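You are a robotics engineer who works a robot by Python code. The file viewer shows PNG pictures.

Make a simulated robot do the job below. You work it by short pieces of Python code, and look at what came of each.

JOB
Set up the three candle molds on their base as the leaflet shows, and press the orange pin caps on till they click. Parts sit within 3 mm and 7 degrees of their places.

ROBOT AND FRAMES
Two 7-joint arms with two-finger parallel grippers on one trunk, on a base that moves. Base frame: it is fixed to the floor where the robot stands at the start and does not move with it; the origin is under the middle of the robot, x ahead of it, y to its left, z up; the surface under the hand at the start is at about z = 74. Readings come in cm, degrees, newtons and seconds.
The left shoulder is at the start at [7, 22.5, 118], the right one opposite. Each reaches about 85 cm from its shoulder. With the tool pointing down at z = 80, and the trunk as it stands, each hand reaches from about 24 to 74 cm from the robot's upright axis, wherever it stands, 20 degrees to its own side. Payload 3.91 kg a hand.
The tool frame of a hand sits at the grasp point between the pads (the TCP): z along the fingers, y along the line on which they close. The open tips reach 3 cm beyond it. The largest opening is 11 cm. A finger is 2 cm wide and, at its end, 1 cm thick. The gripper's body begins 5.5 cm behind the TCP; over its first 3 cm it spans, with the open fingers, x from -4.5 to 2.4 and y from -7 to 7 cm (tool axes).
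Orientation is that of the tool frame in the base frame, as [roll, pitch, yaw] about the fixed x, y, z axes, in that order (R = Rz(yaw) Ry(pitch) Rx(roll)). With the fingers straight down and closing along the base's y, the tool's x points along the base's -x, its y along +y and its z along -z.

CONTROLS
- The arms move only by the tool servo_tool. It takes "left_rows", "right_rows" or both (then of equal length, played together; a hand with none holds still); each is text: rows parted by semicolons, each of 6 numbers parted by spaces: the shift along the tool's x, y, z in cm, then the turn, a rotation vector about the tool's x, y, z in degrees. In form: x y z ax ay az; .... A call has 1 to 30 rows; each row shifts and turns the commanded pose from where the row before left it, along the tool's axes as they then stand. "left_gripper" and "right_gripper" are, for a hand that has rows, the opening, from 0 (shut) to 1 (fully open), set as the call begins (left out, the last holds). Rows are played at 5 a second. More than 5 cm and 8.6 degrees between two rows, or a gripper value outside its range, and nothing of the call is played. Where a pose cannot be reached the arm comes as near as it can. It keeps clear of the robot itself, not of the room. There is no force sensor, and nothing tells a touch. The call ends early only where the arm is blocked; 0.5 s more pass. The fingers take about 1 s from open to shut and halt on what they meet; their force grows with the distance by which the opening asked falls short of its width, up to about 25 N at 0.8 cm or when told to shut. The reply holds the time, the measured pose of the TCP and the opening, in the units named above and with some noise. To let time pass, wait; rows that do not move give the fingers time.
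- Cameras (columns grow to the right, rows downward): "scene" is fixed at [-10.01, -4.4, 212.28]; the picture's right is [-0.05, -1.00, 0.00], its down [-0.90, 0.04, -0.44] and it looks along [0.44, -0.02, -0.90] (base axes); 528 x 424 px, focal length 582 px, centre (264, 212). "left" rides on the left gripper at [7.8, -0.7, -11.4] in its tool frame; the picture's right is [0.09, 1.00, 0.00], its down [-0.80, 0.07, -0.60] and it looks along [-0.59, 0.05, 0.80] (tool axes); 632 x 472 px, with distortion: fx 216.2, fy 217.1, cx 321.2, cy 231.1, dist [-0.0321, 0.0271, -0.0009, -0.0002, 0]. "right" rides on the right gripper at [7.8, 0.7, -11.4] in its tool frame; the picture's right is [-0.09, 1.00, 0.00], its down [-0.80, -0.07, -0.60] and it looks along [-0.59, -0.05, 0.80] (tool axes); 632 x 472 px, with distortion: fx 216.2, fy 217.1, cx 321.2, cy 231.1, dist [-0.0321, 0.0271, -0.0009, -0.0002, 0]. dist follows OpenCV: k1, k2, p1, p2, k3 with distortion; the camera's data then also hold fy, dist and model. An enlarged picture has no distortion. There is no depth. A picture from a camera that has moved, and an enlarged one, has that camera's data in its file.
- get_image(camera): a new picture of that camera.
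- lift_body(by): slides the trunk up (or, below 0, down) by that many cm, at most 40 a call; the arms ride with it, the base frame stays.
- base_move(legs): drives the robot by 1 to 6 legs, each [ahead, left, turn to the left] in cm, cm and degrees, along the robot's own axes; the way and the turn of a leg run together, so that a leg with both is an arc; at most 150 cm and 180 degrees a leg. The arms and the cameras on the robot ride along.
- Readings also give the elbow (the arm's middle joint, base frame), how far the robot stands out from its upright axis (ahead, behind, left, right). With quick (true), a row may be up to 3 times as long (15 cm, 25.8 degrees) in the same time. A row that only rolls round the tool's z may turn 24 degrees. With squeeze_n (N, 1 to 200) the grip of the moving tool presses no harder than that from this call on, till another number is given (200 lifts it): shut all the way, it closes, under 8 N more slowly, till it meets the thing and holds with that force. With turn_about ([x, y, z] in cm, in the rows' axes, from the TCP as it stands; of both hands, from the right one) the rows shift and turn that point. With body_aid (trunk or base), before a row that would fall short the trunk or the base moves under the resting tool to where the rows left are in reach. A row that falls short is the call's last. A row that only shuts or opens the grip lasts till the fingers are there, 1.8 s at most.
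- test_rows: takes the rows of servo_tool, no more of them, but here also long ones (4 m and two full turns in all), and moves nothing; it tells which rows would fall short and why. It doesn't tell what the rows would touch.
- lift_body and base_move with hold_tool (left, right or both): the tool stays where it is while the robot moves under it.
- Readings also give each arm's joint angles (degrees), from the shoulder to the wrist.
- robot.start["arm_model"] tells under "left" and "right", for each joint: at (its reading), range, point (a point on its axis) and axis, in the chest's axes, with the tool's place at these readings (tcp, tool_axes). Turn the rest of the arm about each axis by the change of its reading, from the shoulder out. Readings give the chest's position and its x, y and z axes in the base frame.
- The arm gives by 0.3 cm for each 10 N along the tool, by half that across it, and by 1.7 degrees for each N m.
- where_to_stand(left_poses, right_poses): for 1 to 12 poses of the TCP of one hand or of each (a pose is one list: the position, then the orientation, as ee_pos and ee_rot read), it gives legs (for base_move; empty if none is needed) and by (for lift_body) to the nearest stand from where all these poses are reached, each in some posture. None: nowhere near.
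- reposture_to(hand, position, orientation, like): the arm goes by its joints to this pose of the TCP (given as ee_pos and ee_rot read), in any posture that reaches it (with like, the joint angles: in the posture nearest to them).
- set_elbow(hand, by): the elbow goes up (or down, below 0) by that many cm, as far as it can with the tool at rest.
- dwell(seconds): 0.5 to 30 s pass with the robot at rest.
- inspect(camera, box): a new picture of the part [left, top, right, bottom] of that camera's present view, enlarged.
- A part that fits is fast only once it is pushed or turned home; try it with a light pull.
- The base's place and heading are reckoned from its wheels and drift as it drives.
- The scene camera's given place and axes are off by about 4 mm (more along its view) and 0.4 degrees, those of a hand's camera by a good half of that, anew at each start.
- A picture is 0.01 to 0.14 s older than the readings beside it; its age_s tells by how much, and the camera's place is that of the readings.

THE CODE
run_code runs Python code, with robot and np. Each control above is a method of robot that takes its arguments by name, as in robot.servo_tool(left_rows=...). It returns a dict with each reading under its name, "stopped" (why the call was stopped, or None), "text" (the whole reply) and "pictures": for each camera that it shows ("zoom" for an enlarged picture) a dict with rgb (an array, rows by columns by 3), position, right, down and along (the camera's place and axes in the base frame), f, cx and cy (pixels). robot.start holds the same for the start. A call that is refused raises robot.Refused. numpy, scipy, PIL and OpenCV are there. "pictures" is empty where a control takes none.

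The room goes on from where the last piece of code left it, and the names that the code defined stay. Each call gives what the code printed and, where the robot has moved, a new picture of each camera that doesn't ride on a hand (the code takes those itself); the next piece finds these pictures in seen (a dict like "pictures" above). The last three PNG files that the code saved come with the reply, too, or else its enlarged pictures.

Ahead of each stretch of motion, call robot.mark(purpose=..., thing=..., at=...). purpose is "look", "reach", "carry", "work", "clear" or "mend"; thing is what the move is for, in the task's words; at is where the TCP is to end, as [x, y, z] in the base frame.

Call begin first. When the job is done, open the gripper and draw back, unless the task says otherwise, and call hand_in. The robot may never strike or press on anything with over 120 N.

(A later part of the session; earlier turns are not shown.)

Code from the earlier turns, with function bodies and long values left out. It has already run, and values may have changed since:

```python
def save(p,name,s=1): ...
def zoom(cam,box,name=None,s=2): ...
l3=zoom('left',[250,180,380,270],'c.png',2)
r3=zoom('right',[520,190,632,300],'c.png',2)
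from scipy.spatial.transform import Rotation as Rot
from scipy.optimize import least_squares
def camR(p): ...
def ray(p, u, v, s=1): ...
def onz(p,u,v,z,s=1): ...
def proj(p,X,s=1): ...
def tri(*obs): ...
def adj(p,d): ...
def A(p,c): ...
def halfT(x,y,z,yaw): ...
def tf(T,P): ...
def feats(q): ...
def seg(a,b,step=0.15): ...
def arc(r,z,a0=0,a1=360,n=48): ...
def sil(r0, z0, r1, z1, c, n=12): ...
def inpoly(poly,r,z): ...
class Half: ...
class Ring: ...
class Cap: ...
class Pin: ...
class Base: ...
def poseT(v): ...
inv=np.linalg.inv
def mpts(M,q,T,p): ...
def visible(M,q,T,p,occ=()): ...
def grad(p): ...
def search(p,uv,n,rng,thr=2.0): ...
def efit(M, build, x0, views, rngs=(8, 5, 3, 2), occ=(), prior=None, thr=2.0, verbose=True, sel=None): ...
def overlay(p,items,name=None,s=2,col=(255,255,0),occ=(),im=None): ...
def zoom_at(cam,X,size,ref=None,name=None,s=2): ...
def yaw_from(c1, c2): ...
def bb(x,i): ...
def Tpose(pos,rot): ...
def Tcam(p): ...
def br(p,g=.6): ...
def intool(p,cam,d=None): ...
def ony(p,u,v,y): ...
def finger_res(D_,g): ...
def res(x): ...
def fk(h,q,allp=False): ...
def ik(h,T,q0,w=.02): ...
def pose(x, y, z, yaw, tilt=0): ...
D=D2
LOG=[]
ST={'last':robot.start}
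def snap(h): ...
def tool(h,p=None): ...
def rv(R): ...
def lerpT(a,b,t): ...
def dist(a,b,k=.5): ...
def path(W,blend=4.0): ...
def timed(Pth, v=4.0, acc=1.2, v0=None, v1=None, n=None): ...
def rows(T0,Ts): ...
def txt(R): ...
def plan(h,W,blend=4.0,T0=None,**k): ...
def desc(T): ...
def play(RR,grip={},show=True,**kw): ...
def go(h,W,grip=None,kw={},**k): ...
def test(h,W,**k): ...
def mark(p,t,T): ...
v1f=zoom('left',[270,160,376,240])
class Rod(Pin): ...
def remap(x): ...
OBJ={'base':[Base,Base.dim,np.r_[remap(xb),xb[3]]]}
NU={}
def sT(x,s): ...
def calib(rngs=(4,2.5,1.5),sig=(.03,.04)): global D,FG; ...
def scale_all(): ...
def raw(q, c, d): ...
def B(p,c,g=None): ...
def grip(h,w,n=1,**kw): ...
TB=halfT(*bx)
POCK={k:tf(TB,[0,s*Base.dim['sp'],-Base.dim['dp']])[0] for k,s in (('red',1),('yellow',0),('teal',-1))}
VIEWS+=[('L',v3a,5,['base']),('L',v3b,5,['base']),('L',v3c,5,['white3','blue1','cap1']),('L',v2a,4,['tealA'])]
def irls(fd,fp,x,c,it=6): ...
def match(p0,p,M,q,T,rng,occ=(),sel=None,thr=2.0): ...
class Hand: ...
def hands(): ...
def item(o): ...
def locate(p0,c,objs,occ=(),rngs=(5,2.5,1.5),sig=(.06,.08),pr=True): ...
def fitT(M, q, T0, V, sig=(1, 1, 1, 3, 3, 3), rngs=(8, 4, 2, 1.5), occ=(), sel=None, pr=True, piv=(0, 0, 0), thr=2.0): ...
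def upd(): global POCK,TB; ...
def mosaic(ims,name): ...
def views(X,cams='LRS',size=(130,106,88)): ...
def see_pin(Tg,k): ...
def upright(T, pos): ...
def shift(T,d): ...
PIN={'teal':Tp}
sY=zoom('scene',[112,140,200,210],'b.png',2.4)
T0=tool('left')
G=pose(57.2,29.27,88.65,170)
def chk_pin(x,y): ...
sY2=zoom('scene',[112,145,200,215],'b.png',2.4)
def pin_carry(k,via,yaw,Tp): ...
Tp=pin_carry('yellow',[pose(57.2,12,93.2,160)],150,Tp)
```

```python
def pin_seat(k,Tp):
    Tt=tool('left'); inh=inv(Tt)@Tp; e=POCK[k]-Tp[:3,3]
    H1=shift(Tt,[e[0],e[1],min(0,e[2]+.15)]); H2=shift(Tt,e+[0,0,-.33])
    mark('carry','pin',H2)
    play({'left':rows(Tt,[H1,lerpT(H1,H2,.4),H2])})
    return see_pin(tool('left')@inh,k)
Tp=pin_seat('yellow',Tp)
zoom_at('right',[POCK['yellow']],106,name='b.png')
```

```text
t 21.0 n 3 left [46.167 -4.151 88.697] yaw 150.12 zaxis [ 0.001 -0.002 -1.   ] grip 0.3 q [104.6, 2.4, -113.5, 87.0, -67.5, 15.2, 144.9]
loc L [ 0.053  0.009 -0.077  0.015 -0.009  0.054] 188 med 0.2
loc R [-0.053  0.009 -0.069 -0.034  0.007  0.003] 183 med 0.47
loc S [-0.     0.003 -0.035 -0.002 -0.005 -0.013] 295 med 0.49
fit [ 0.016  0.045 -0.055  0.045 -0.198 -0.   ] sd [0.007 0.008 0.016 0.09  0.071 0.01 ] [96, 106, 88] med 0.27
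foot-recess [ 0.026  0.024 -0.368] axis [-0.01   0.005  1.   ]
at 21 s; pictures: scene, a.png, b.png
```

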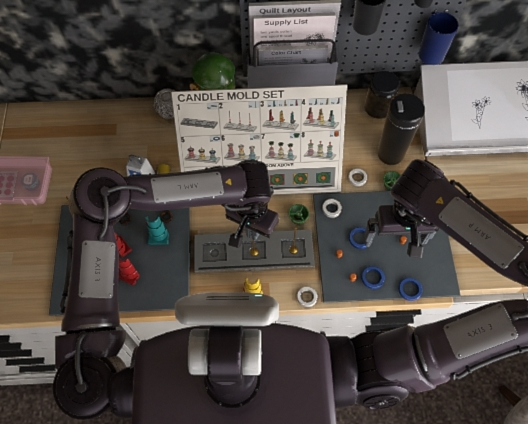

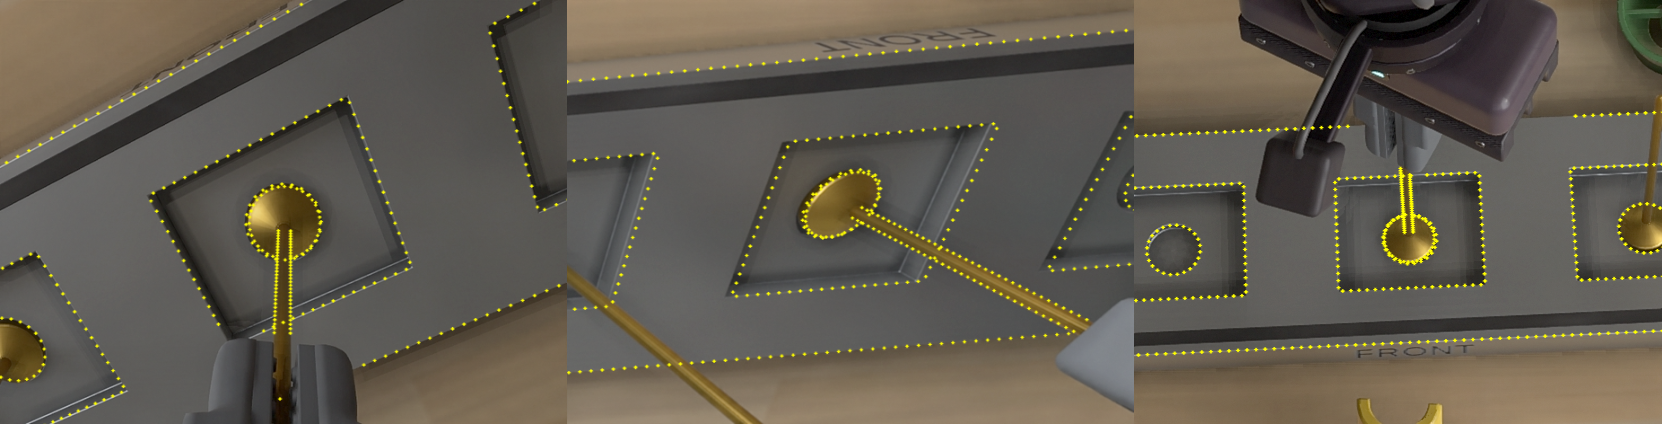

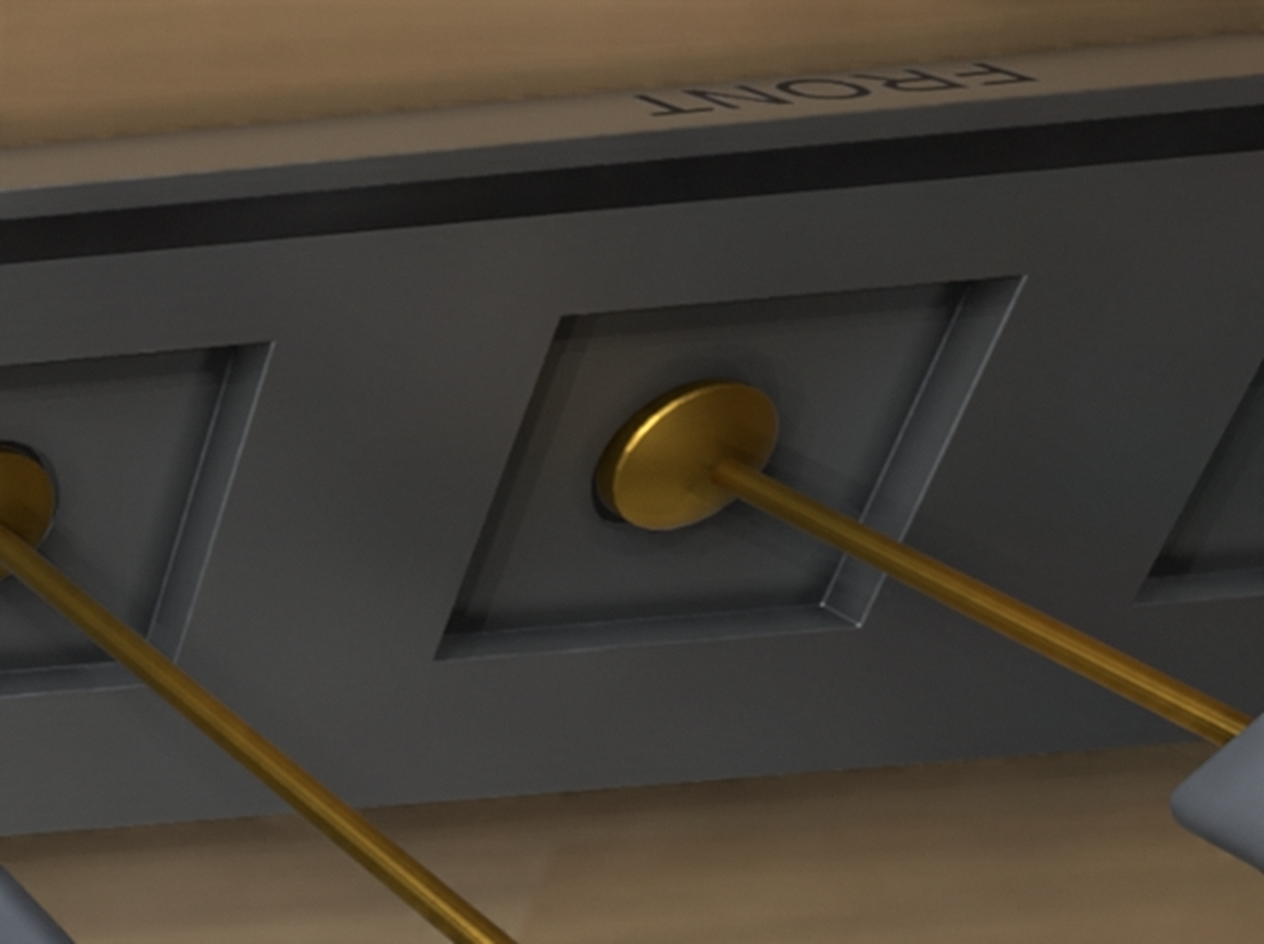

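```python
CAM={'L':'left','R':'right','S':'scene'}
def locate(p0,c,objs,occ=(),rngs=(5,2.5,1.5),sig=(.08,.1),pr=True,d0=None):
    Ps=p0 if isinstance(p0,list) else [p0]; d=np.zeros(6) if d0 is None else d0
    for p in Ps: grad(p)
    for rng in rngs:
        L=[]
        for pp in Ps:
            p=adj(pp,D[c]+d); K=[]
            for o in objs:
                M,q,T=item(o); m=match(pp,p,M,q,T,rng,occ)
                if m: K.append((tf(T,m[0]),)+m[1:])
            if K: L.append([pp]+[np.concatenate(a) for a in zip(*K)])
        if not L: print('loc: nothing'); break
        d,r,_=irls(lambda d:np.concatenate([((proj(adj(pp,D[c]+d),PW)-TG)*N).sum(1)*WW for pp,PW,TG,N,WW in L]),lambda d:d/np.repeat(sig,3),d,max(.6,rng/4))
    if pr and L: print('loc',c,d,len(r),'med',round(float(np.median(abs(r))),2),'inl',round(float(np.mean(abs(r)<1)),2))
    out=[]
    for pp in Ps: q=adj(pp,D[c]+d); q['nu']=d; out.append(q)
    return out if isinstance(p0,list) else out[0]
def wide(c,X):
    cam=CAM[c]; ref=snap(cam); uv=proj(ref,X); H,W=ref['rgb'].shape[:2]; z=(X-ref['position'])@camR(ref)[:,2]
    ok=(z>0)&(uv[:,0]>0)&(uv[:,0]<W)&(uv[:,1]>0)&(uv[:,1]<(H if c=='S' else 262))
    return zoom_at(cam,X[ok],150,ref) if ok.sum()>1 else None
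def cams(X,cs='LRS',objs=['base'],oc=(),size=(130,106,88),pr=True):
    V=[]; BX=tf(TB,[[a,b,0] for a in (-5,0,5) for b in np.linspace(-15,15,13)])
    for c in cs:
        z=zoom_at(CAM[c],X,size['LRS'.index(c)])
        if c=='S': V.append(locate(z,c,objs,oc,rngs=(2,1.5),sig=(.02,.01),pr=pr)); continue
        w=wide(c,BX); d=locate(w,c,objs,oc,rngs=(5,3,2),pr=False)['nu']
        V.append(locate([z,w],c,objs,oc,rngs=(2.5,1.5),d0=d,pr=pr)[0])
    return V
def see_pin(Tg,k,cs='LRS'):
    oc=hands(); X=np.array([POCK[k]+[a,b,0.8] for a in (-4,4) for b in (-4,4)]+[tf(Tg,[0,0,6])[0]])
    V=cams(X,cs,oc=oc)
    T=fitT(Pin,Pin.dim,Tg,V,sig=(.5,.5,.15,2,2,.01),occ=oc)
    mosaic([overlay(v,[(Pin,Pin.dim,T),item('base')],s=1,occ=oc) for v in V],'a.png'); ST['V']=V
    print('foot-recess',T[:3,3]-POCK[k],'axis',T[:3,2]); return T
Tp=see_pin(shift(Tp,[0,0,.2]),'yellow')
overlay(ST['V'][1],[(Pin,Pin.dim,Tp),item('base')],'b.png'); overlay(ST['V'][0],[(Pin,Pin.dim,Tp),item('base')],'c.png')
print(fitT(Pin,Pin.dim,Tp,[ST['V'][0],ST['V'][1]],sig=(.5,.5,.5,2,2,.01),occ=hands())[:3,3]-POCK['yellow'])
```

```text
loc L [ 0.045  0.024 -0.089  0.026  0.012  0.049] 655 med 0.25 inl 0.96
loc R [ 0.032  0.017 -0.13  -0.001  0.08   0.058] 671 med 0.31 inl 0.91
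loc S [-0.004  0.003 -0.004 -0.002 -0.002 -0.   ] 296 med 0.48 inl 0.93
fit [-0.089 -0.011  0.055 -0.159 -0.021 -0.   ] sd [0.007 0.008 0.016 0.089 0.074 0.01 ] [95, 104, 90] med 0.46
foot-recess [-0.062  0.043 -0.114] axis [-0.01   0.008  1.   ]
fit [-0.     0.005  0.003  0.019 -0.013 -0.   ] sd [0.007 0.009 0.017 0.096 0.077 0.01 ] [94, 104] med 0.41
[-0.061  0.048 -0.111]
at 21 s; pictures: a.png, b.png, c.png
```

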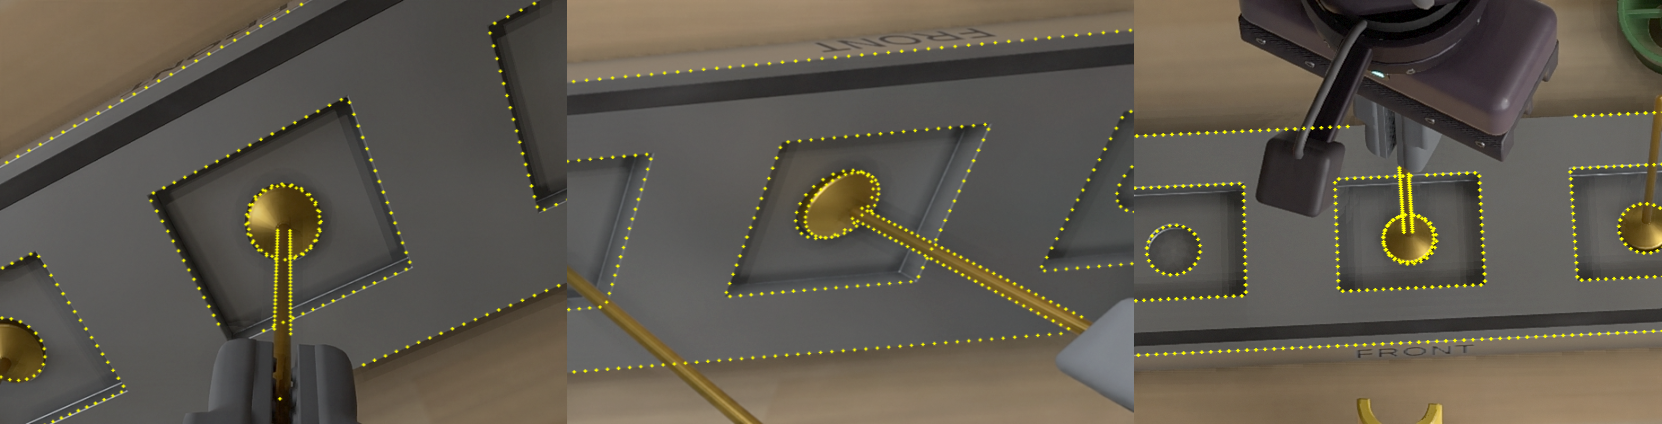

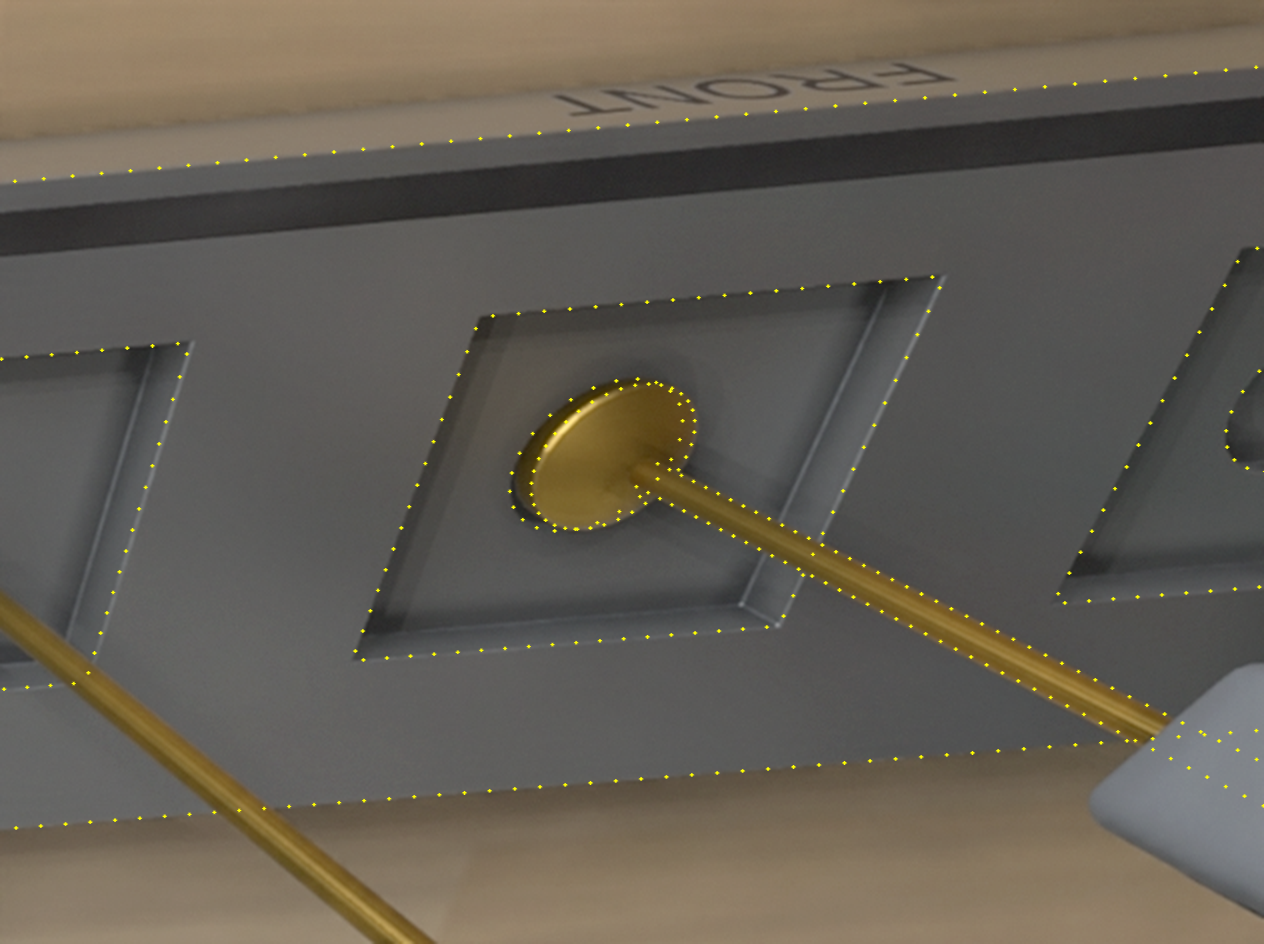

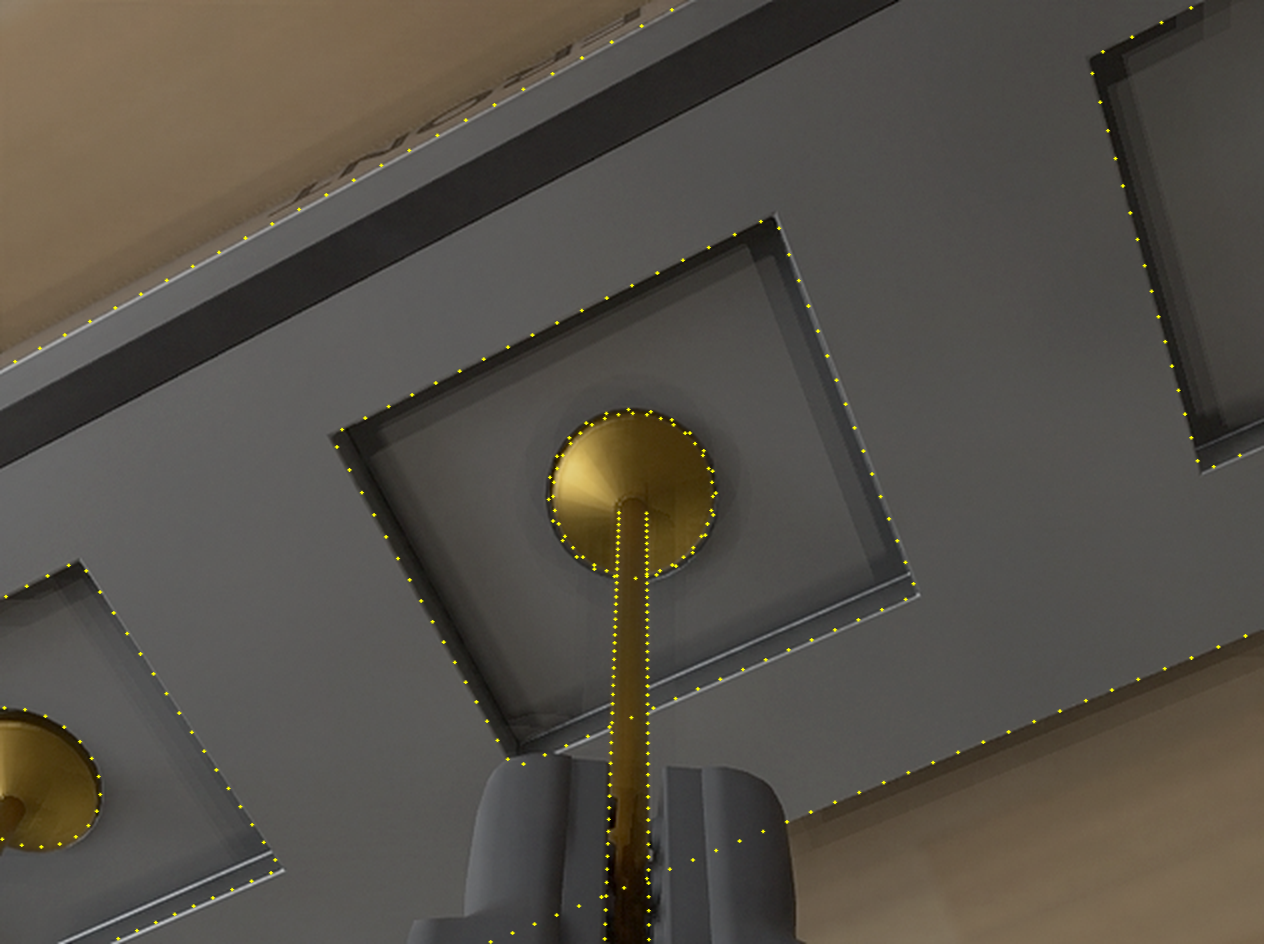

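```python
Tt=tool('left'); H=shift(Tt,[.055,-.04,-.19]); mark('carry','pin',H)
play({'left':rows(Tt,[H])})
mark('clear','pin',H); grip('left',2.6)
Tp=see_pin(shift(Tp,[.05,-.04,-.16]),'yellow'); PIN['yellow']=Tp
v7a=zoom('left',[250,90,390,230]); v7b=zoom('left',[130,20,560,260]); v7r=zoom('right',[400,100,632,215])
```

```text
t 21.6 n 1 left [46.142 -4.161 88.438] yaw 149.95 zaxis [ 0.003 -0.003 -1.   ] grip 0.3 q [104.4, 2.3, -113.6, 86.8, -67.5, 15.2, 144.7]
t 22.3 n 1 left [46.091 -4.21  88.437] yaw 150.03 zaxis [ 0.     0.002 -1.   ] grip 2.61 q [104.3, 2.0, -113.6, 86.5, -67.5, 15.3, 144.7]
loc L [ 0.049  0.099 -0.052 -0.016 -0.004 -0.062] 642 med 0.25 inl 0.94
loc R [ 0.027  0.019 -0.134 -0.005  0.085  0.057] 664 med 0.32 inl 0.91
loc S [-0.004  0.005 -0.005 -0.003 -0.003 -0.   ] 288 med 0.44 inl 0.94
fit [-0.058  0.     0.02   0.204  0.461 -0.   ] sd [0.007 0.006 0.015 0.05  0.085 0.01 ] [126, 94, 131] med 0.48
foot-recess [-0.067  0.023 -0.254] axis [-0.004  0.001  1.   ]
at 22 s; pictures: scene, a.png
```

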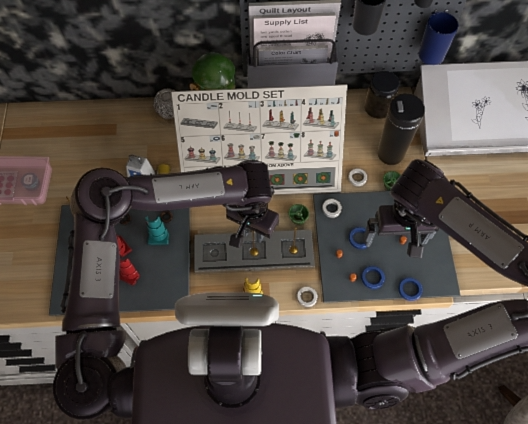

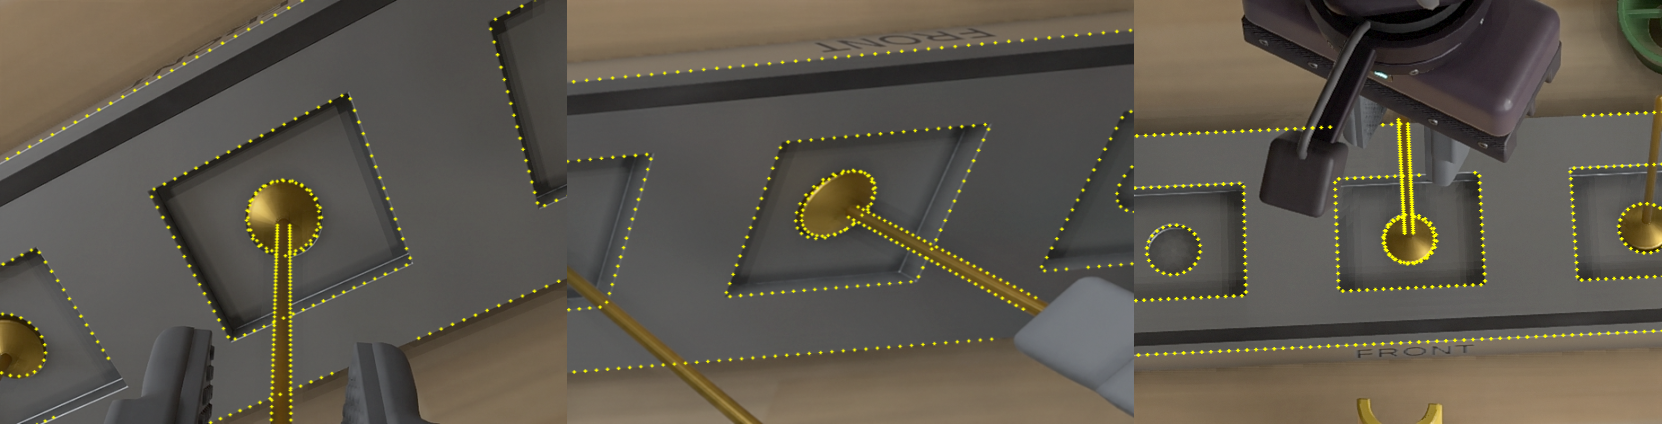

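```python
VIEWS+=[('L',v7a,7,['base']),('L',v7b,7,['base']),('R',v7r,8,['base'])]
NU[7]=ST['V'][0]['nu'].copy(); NU[8]=ST['V'][1]['nu'].copy()
T0=tool('left'); G=pose(57.22,40.33,88.65,175)
mark('reach','pin',G)
go('left',[shift(T0,[0,0,6.5]),shift(G,[0,0,6.5]),G],blend=[3,3],v1=(1.2,2))
Tp=chk_pin(57.22,40.33)
v8=zoom('left',[60,0,400,255],'b.png')
```

```text
t 26.4 n 18 left [57.452 40.668 88.356] yaw 175.17 zaxis [ 0.004 -0.005 -1.   ] grip 2.59 q [107.3, 44.6, -130.4, 66.4, -68.0, 22.3, 107.0]
fit [ 0.104  0.163 -0.    -0.01   0.001  0.   ] sd [0.013 0.007 0.01  0.039 0.05  0.01 ] [125] med 0.3
in tool: top [ 0.119 -0.178  1.226] foot [ 0.178 -0.122 13.226]
at 26 s; pictures: scene, a.png, b.png
```

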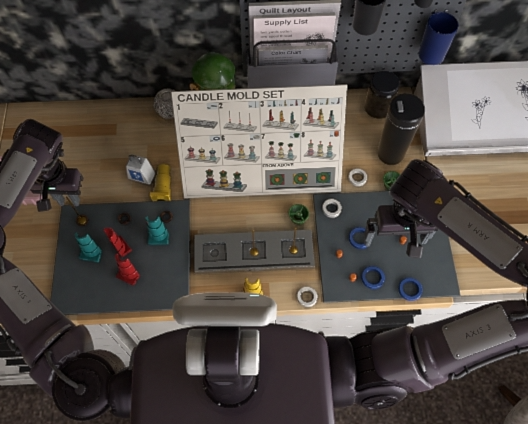

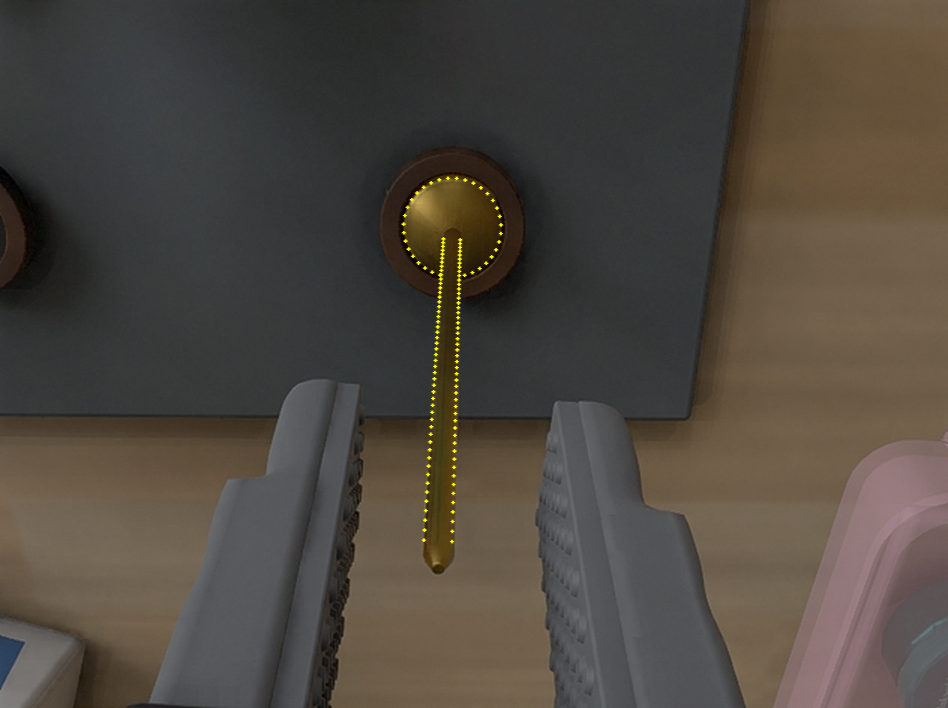

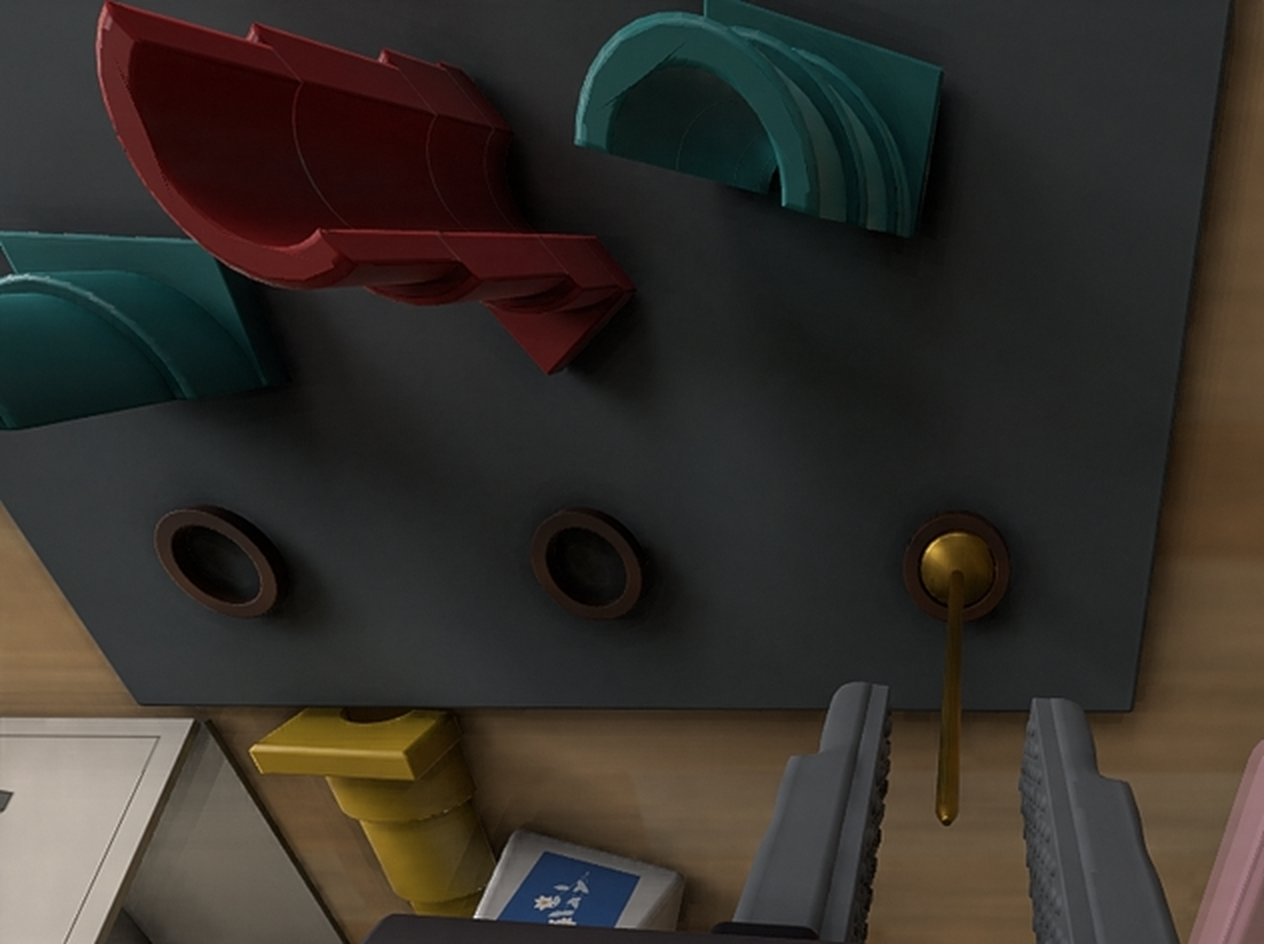

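```python
EST={h:tool(h) for h in ('left','right')}; HIST={h:[(EST[h].copy(),EST[h].copy())] for h in EST}
def cmd(h):
    Hs=HIST[h][-14:]; c=np.mean([a[:3,3] for a,b in Hs],0); C=np.eye(4); C[:3,3]=c
    mk=lambda x:C@poseT(x)@inv(C)
    def r(x):
        o=[]
        for a,b in Hs: U=mk(x)@a; o+=list((U[:3,3]-b[:3,3])/.08)+list(rv(U[:3,:3]@b[:3,:3].T)/.2)
        return np.array(o)
    return mk(least_squares(r,np.zeros(6),loss='soft_l1').x)@EST[h]
def reset_cmd(h): EST[h]=tool(h); HIST[h]=[(EST[h].copy(),EST[h].copy())]
def play(RR,grip={},show=True,log=True,**kw):
    n=max(len(R) for R in RR.values()); RR={h:list(R)+[np.zeros(6)]*(n-len(R)) for h,R in RR.items()}; bad=False
    for a in range(0,n,30):
        args={h+'_rows':txt(R[a:a+30]) for h,R in RR.items()}
        if a==0: args.update({h+'_gripper':float(np.clip(g/11.,0,1)) for h,g in grip.items() if g is not None})
        r=robot.servo_tool(**args,**kw); ST['last']=r
        if r['stopped']: print('STOPPED',r['stopped']); print(r['text']); bad=True; break
    for h in RR:
        p=snap(h); Tr=Tpose(r[h+'_ee_pos'],r[h+'_ee_rot']); LOG.append((h,Tr,Tcam(p))); Tm=tool(h,p)
        for row in RR[h]: EST[h]=EST[h]@poseT(row)
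        if bad: reset_cmd(h)
        elif log and max(np.abs(RR[h]).max(1))>.5: HIST[h].append((EST[h].copy(),Tm))
        C=cmd(h)
        if show: print('t',r['time_s'],'n',n,h,desc(Tm),'| err',Tm[:3,3]-C[:3,3],rv(Tm[:3,:3]@C[:3,:3].T),'grip',r[h+'_grip_width'],'q',r[h+'_joint angles'])
    if bad: raise RuntimeError('stopped')
    return r
def plan(h,W,blend=4.0,T0=None,**k):
    T0=cmd(h) if T0 is None else T0; return rows(T0,timed(path([T0]+list(W),blend),**k))
def pin_carry(k,via,yaw,inh):
    T0=cmd('left')
    H=pose(*POCK[k][:2],POCK[k][2]+.45+inh[2,3],yaw); H=shift(H,-H[:3,0]*inh[0,3])
    mark('carry','pin',H)
    go('left',[shift(T0,[0,0,4.5])]+via+[shift(H,[0,0,4.5]),H],blend=[2.5]+[6]*len(via)+[2.2],v0=(1.0,.8),v1=(1.2,1.5))
    return see_pin(upright(tool('left')@inh,(tool('left')@inh)[:3,3]),k)
inh=inv(tool('left'))@Tp
play({'left':[np.array([0.1,-.17,0,0,0,0])]},{'left':0}); inh[0,3]-=.1; inh[1,3]=0
Tp=pin_carry('red',[pose(57.3,13,93.0,165)],155,inh)
```

```text
t 27.8 n 1 left [57.391 40.336 88.368] yaw 175.19 zaxis [ 0.004 -0.002 -1.   ] | err [ 0.053 -0.171  0.012] [0.18  0.055 0.016] grip 0.28 q [107.3, 44.5, -130.2, 66.7, -68.2, 22.1, 107.4]
t 32.1 n 16 left [46.105  5.598 89.229] yaw 154.87 zaxis [-0.003  0.003 -1.   ] | err [-0.06  -0.12   0.077] [ 0.221  0.048 -0.004] grip 0.29 q [106.2, 19.4, -114.4, 99.4, -69.0, 12.0, 143.8]
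loc L [ 0.029  0.021 -0.074  0.061 -0.022 -0.022] 639 med 0.25 inl 0.97
loc R [-0.019  0.032 -0.142 -0.03   0.129  0.101] 671 med 0.29 inl 0.89
loc S [-0.011  0.004 -0.003 -0.003 -0.007  0.   ] 217 med 0.45 inl 0.94
fit [-0.109 -0.001 -0.201 -0.052  0.547 -0.   ] sd [0.007 0.007 0.014 0.081 0.087 0.01 ] [97, 93, 91] med 0.49
foot-recess [-0.336 -0.14   0.466] axis [ 0.009 -0.002  1.   ]
at 32 s; pictures: scene, a.png
```

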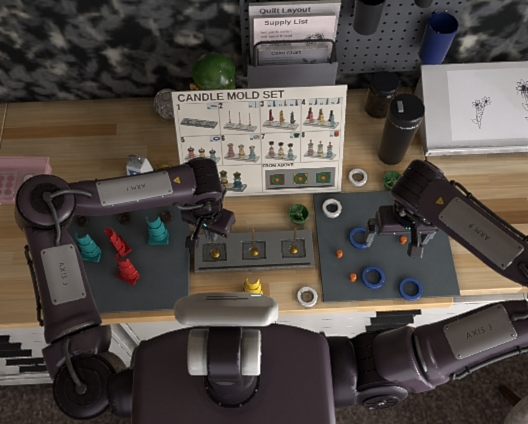

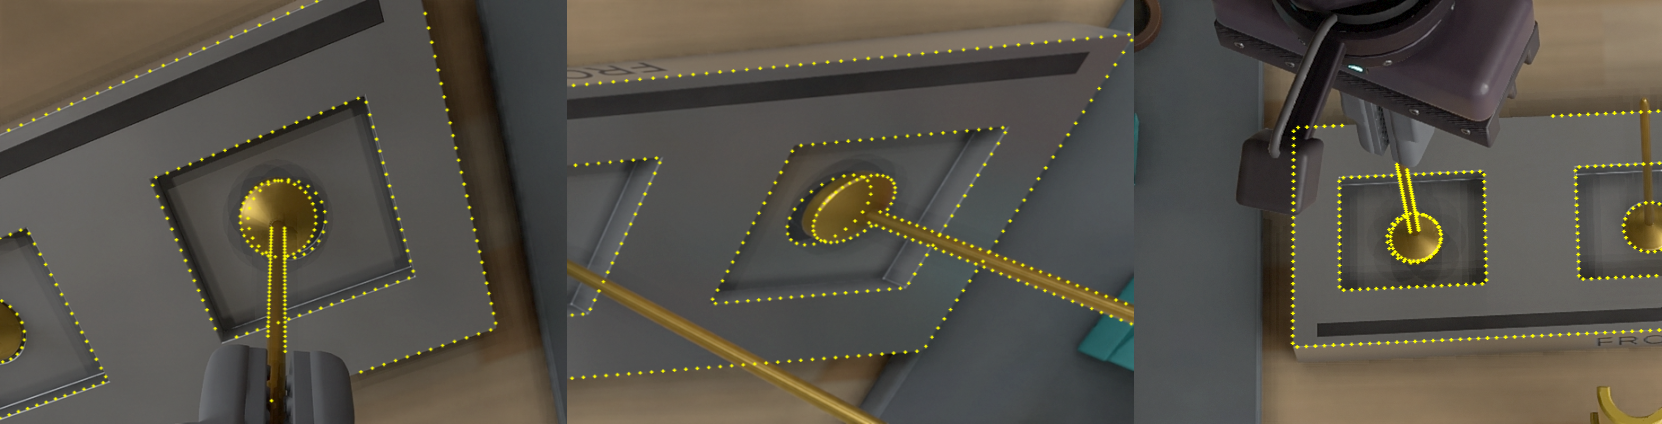

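```python
v9a=zoom('left',[250,90,390,230]); v9b=zoom('left',[0,20,420,260]); NU[9]=ST['V'][0]['nu'].copy(); VIEWS+=[('L',v9a,9,['base']),('L',v9b,9,['base'])]
Tp=pin_seat('red',Tp)
```

```text
t 33.0 n 3 left [46.421  5.702 88.547] yaw 154.90 zaxis [-0.003  0.005 -1.   ] | err [-0.08  -0.153  0.192] [0.323 0.023 0.023] grip 0.29 q [105.4, 19.2, -114.9, 98.4, -68.5, 11.5, 143.1]
loc L [ 0.039  0.024 -0.113  0.044 -0.065 -0.041] 638 med 0.25 inl 0.94
loc R [ 0.016  0.025 -0.138 -0.034  0.122  0.092] 677 med 0.39 inl 0.9
loc S [-0.007  0.003 -0.002 -0.002 -0.005  0.   ] 221 med 0.43 inl 0.95
fit [-0.015 -0.008  0.023 -0.023 -0.039  0.   ] sd [0.007 0.007 0.014 0.088 0.077 0.01 ] [98, 102, 90] med 0.48
foot-recess [-0.03  -0.015 -0.192] axis [ 0.008 -0.004  1.   ]
at 33 s; pictures: scene, a.png
```

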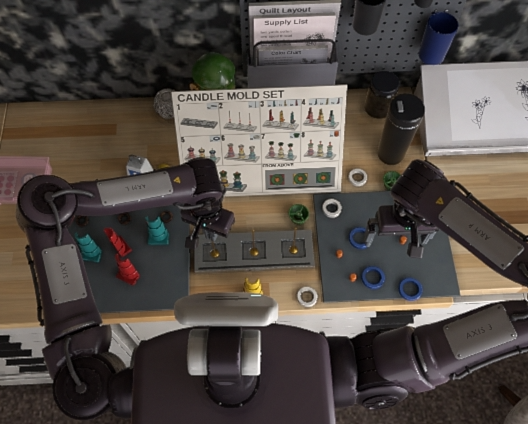

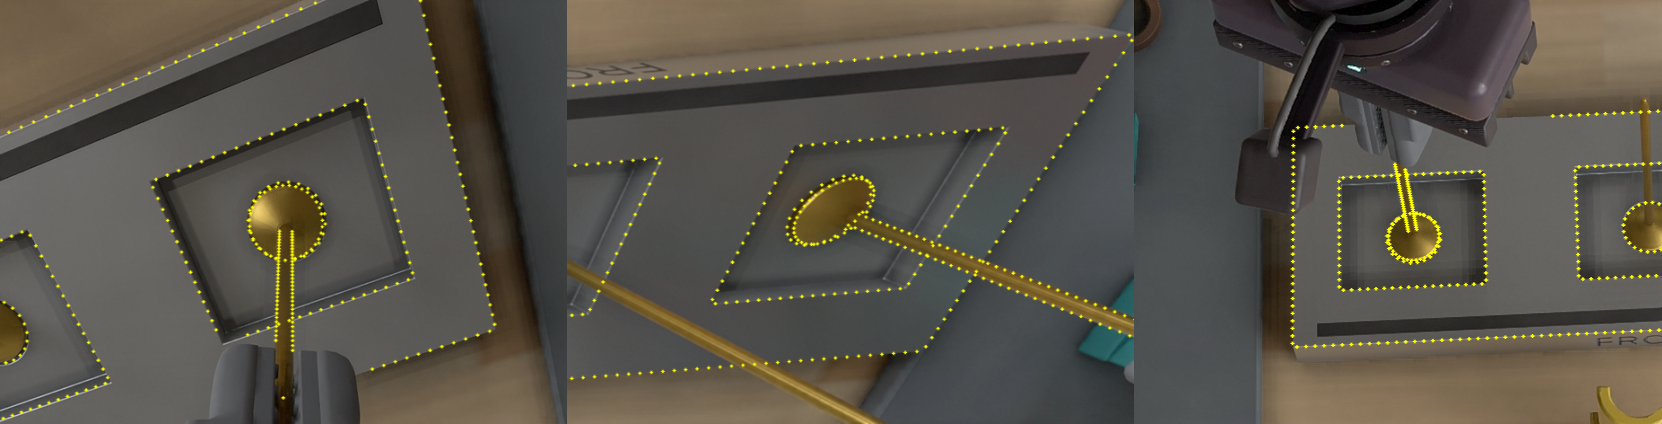

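```python
mark('clear','pin',tool('left')); grip('left',4.8)
Tp=see_pin(Tp,'red'); PIN['red']=Tp
VIEWS+=[('L',v8,10,['tealB','redB'])]
OBJ['tealB'][2]=np.array([48.75,36.85,75.15,167.3])
calib((4,2,1.5),sig=(.05,.06)); scale_all(); upd()
for o in OBJ: print(o,OBJ[o][2])
print(NU)
S_=lambda p:B(p,'S'); R3=B(r3,'R',2)
for n,a,b in (('bell FRtop',(413,433),(1092,680)),('bell BRtop',(490,268),(935,780)),('bell FLtop',(205,378),(1214,708)),('handle',(400,275),(1178,826))):
    print(n,*tri((S_(sY),*a,2.4),(R3,*b,2)))
for a in ((540,640),(615,480),(228,555)): print('bell foot',onz(S_(sY),*a,74.35,2.4))
print('leaf',*tri((S_(sY2),1037,328,2.4),(B(l3,'L',1),1109,661,2)),*tri((S_(sY2),1084,735,2.4),(B(l3,'L',1),1094,282,2)))
Ty=np.eye(4); Ty[:3,:3]=Rot.from_euler('z',-2.5,degrees=True).as_matrix()@np.array([[0,0,1],[0,-1,0],[1,0,0]]).T; Ty[:3,3]=[62.6,19.95,74.3]
V=[S_(sY2),B(v1f,'L',3),R3]
TY=fitT(Half,Half.dim,Ty,V,sig=(.3,.5,.5,3,.3,.3),rngs=(10,6,3,2)); print(TY)
mosaic([overlay(v,[(Half,Half.dim,TY)],s=1) for v in V],'b.png')
```

```text
t 33.9 n 1 left [46.315  5.635 88.567] yaw 154.93 zaxis [ 0.003  0.001 -1.   ] | err [-0.186 -0.22   0.212] [ 0.119 -0.29   0.05 ] grip 4.78 q [105.3, 19.4, -114.8, 98.7, -68.4, 11.0, 143.2]
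loc L [ 0.112  0.071 -0.009  0.009 -0.009 -0.004] 613 med 0.25 inl 0.94
loc R [ 0.032  0.03  -0.132 -0.022  0.116  0.093] 675 med 0.3 inl 0.88
loc S [-0.007  0.004 -0.002 -0.002 -0.005 -0.   ] 217 med 0.43 inl 0.96
fit [ 0.008 -0.028 -0.05   0.026 -0.222  0.   ] sd [0.007 0.007 0.013 0.054 0.086 0.01 ] [121, 92, 132] med 0.45
foot-recess [-0.032 -0.043 -0.243] axis [ 0.005 -0.003  1.   ]
S [-0.117  0.013 -0.327  0.349 -0.137  0.029] +- [0.194 0.2   0.13  0.077 0.075 0.043]
L [ 0.162  0.045  0.15  -0.18   0.094 -0.084] +- [0.015 0.05  0.077 0.045 0.045 0.042]
R [-0.277  0.058  0.142 -0.116 -0.213  0.021] +- [0.021 0.054 0.076 0.082 0.062 0.049]
FG [0.971 0.083 2.961] scale 1.00014822969762 0.0008642895647456432
base [46.22  -4.173 76.144 -0.047] [0.032 0.021 0.094 0.044]
med [(0, 'base', 0.28), (0, 'white3', 0.39), (0, 'redA', 0.73), (0, 'redB', 0.75), (0, 'tealA', 0.74), (0, 'white1', 0.26), (0, 'white2', 0.26), (0, 'white3', 0.26), (0, 'cap1', 0.22), (0, 'cap3', 0.41), (1, 'base', 0.25), (1, 'redA', 0.34), (1, 'redB', 0.54), (1, 'tealA', 0.48), (1, 'white1', 0.25), (1, 'white2', 0.29), (1, 'blue1', 0.46), (1, 'cap1', 0.35), (1, 'cap3', 0.25), (2, 'base', 0.25), (2, 'white3', 0.46), (2, 'yelA', 0.53), (2, 'white1', 0.47), (2, 'blue1', 0.37), (2, 'cap1', 0.22), (2, 'cap3', 0.23), (3, 'tealA', 0.31), (3, 'base', 0.46), (3, 'redB', 0.54), (5, 'base', 0.25), (5, 'base', 0.25), (5, 'white3', 0.44), (5, 'blue1', 0.26), (5, 'cap1', 0.32), (4, 'tealA', 0.26), (7, 'base', 0.24), (7, 'base', 0.26), (8, 'base', 0.33), (9, 'base', 0.27), (9, 'base', 0.26), (10, 'tealB', 0.38), (10, 'redB', 0.47)]
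nuis max [0.069 0.074 0.054 0.036 0.065 0.09 ]
base [46.22  -4.173 76.144 -0.047]
redA [ 42.431  26.808  75.032 152.134]
yelA [ 35.668  -3.659  74.387 173.052]
redB [ 48.453  30.727  75.156 -54.547]
tealA [ 52.383  20.106  75.158 179.497]
tealB [ 48.706  36.819  74.964 167.599]
blue1 [ 48.51  -31.58   74.882  -5.449]
white1 [ 57.412 -25.176  74.892   2.444]
white2 [ 66.799 -33.271  74.098  -3.634]
white3 [ 33.817 -16.777  74.131   4.13 ]
cap1 [ 44.403 -25.697  74.831   3.77 ]
cap3 [ 47.299 -42.409  74.809   4.509]
{1: array([ 0.034,  0.029,  0.028, -0.036,  0.012,  0.09 ]), 2: array([ 0.001,  0.02 ,  0.048, -0.017, -0.065, -0.014]), 3: array([ 0.024, -0.057,  0.028,  0.011,  0.036,  0.002]), 4: array([-0.032, -0.048, -0.015,  0.021, -0.01 , -0.006]), 5: array([-0.069,  0.013,  0.034, -0.006, -0.043, -0.017]), 7: array([ 0.025,  0.074, -0.01 , -0.035,  0.01 , -0.026]), 8: array([ 0.014,  0.012, -0.054, -0.002,  0.061,  0.03 ]), 9: array([ 0.011, -0.006, -0.041,  0.025, -0.02 ,  0.   ]), 10: array([ 0.018, -0.013, -0.   ,  0.008,  0.017,  0.02 ])}
bell FRtop [68.058 24.305 81.492] [0.039 0.039]
bell BRtop [71.494 23.049 81.499] [0.021 0.021]
bell FLtop [69.483 28.149 81.381] [0.03 0.03]
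handle [69.561 24.009 84.532] [0.001 0.001]
bell foot [67.726 23.267 74.35 ]
bell foot [71.134 21.973 74.35 ]
bell foot [69.866 29.233 74.35 ]
leaf [67.532 12.911 82.603] [0.029 0.029] [63.182 12.91  75.158] [0.034 0.034]
fit [-0.128 -0.074  0.048  0.084 -0.009  0.248] sd [0.012 0.007 0.009 0.066 0.102 0.164] [252, 214, 170] med 0.56
[[-0.    -0.042  0.999 62.652]
 [-0.004 -0.999 -0.042 20.022]
 [ 1.    -0.004 -0.    74.172]
 [ 0.     0.     0.     1.   ]]
at 34 s; pictures: scene, a.png, b.png
```

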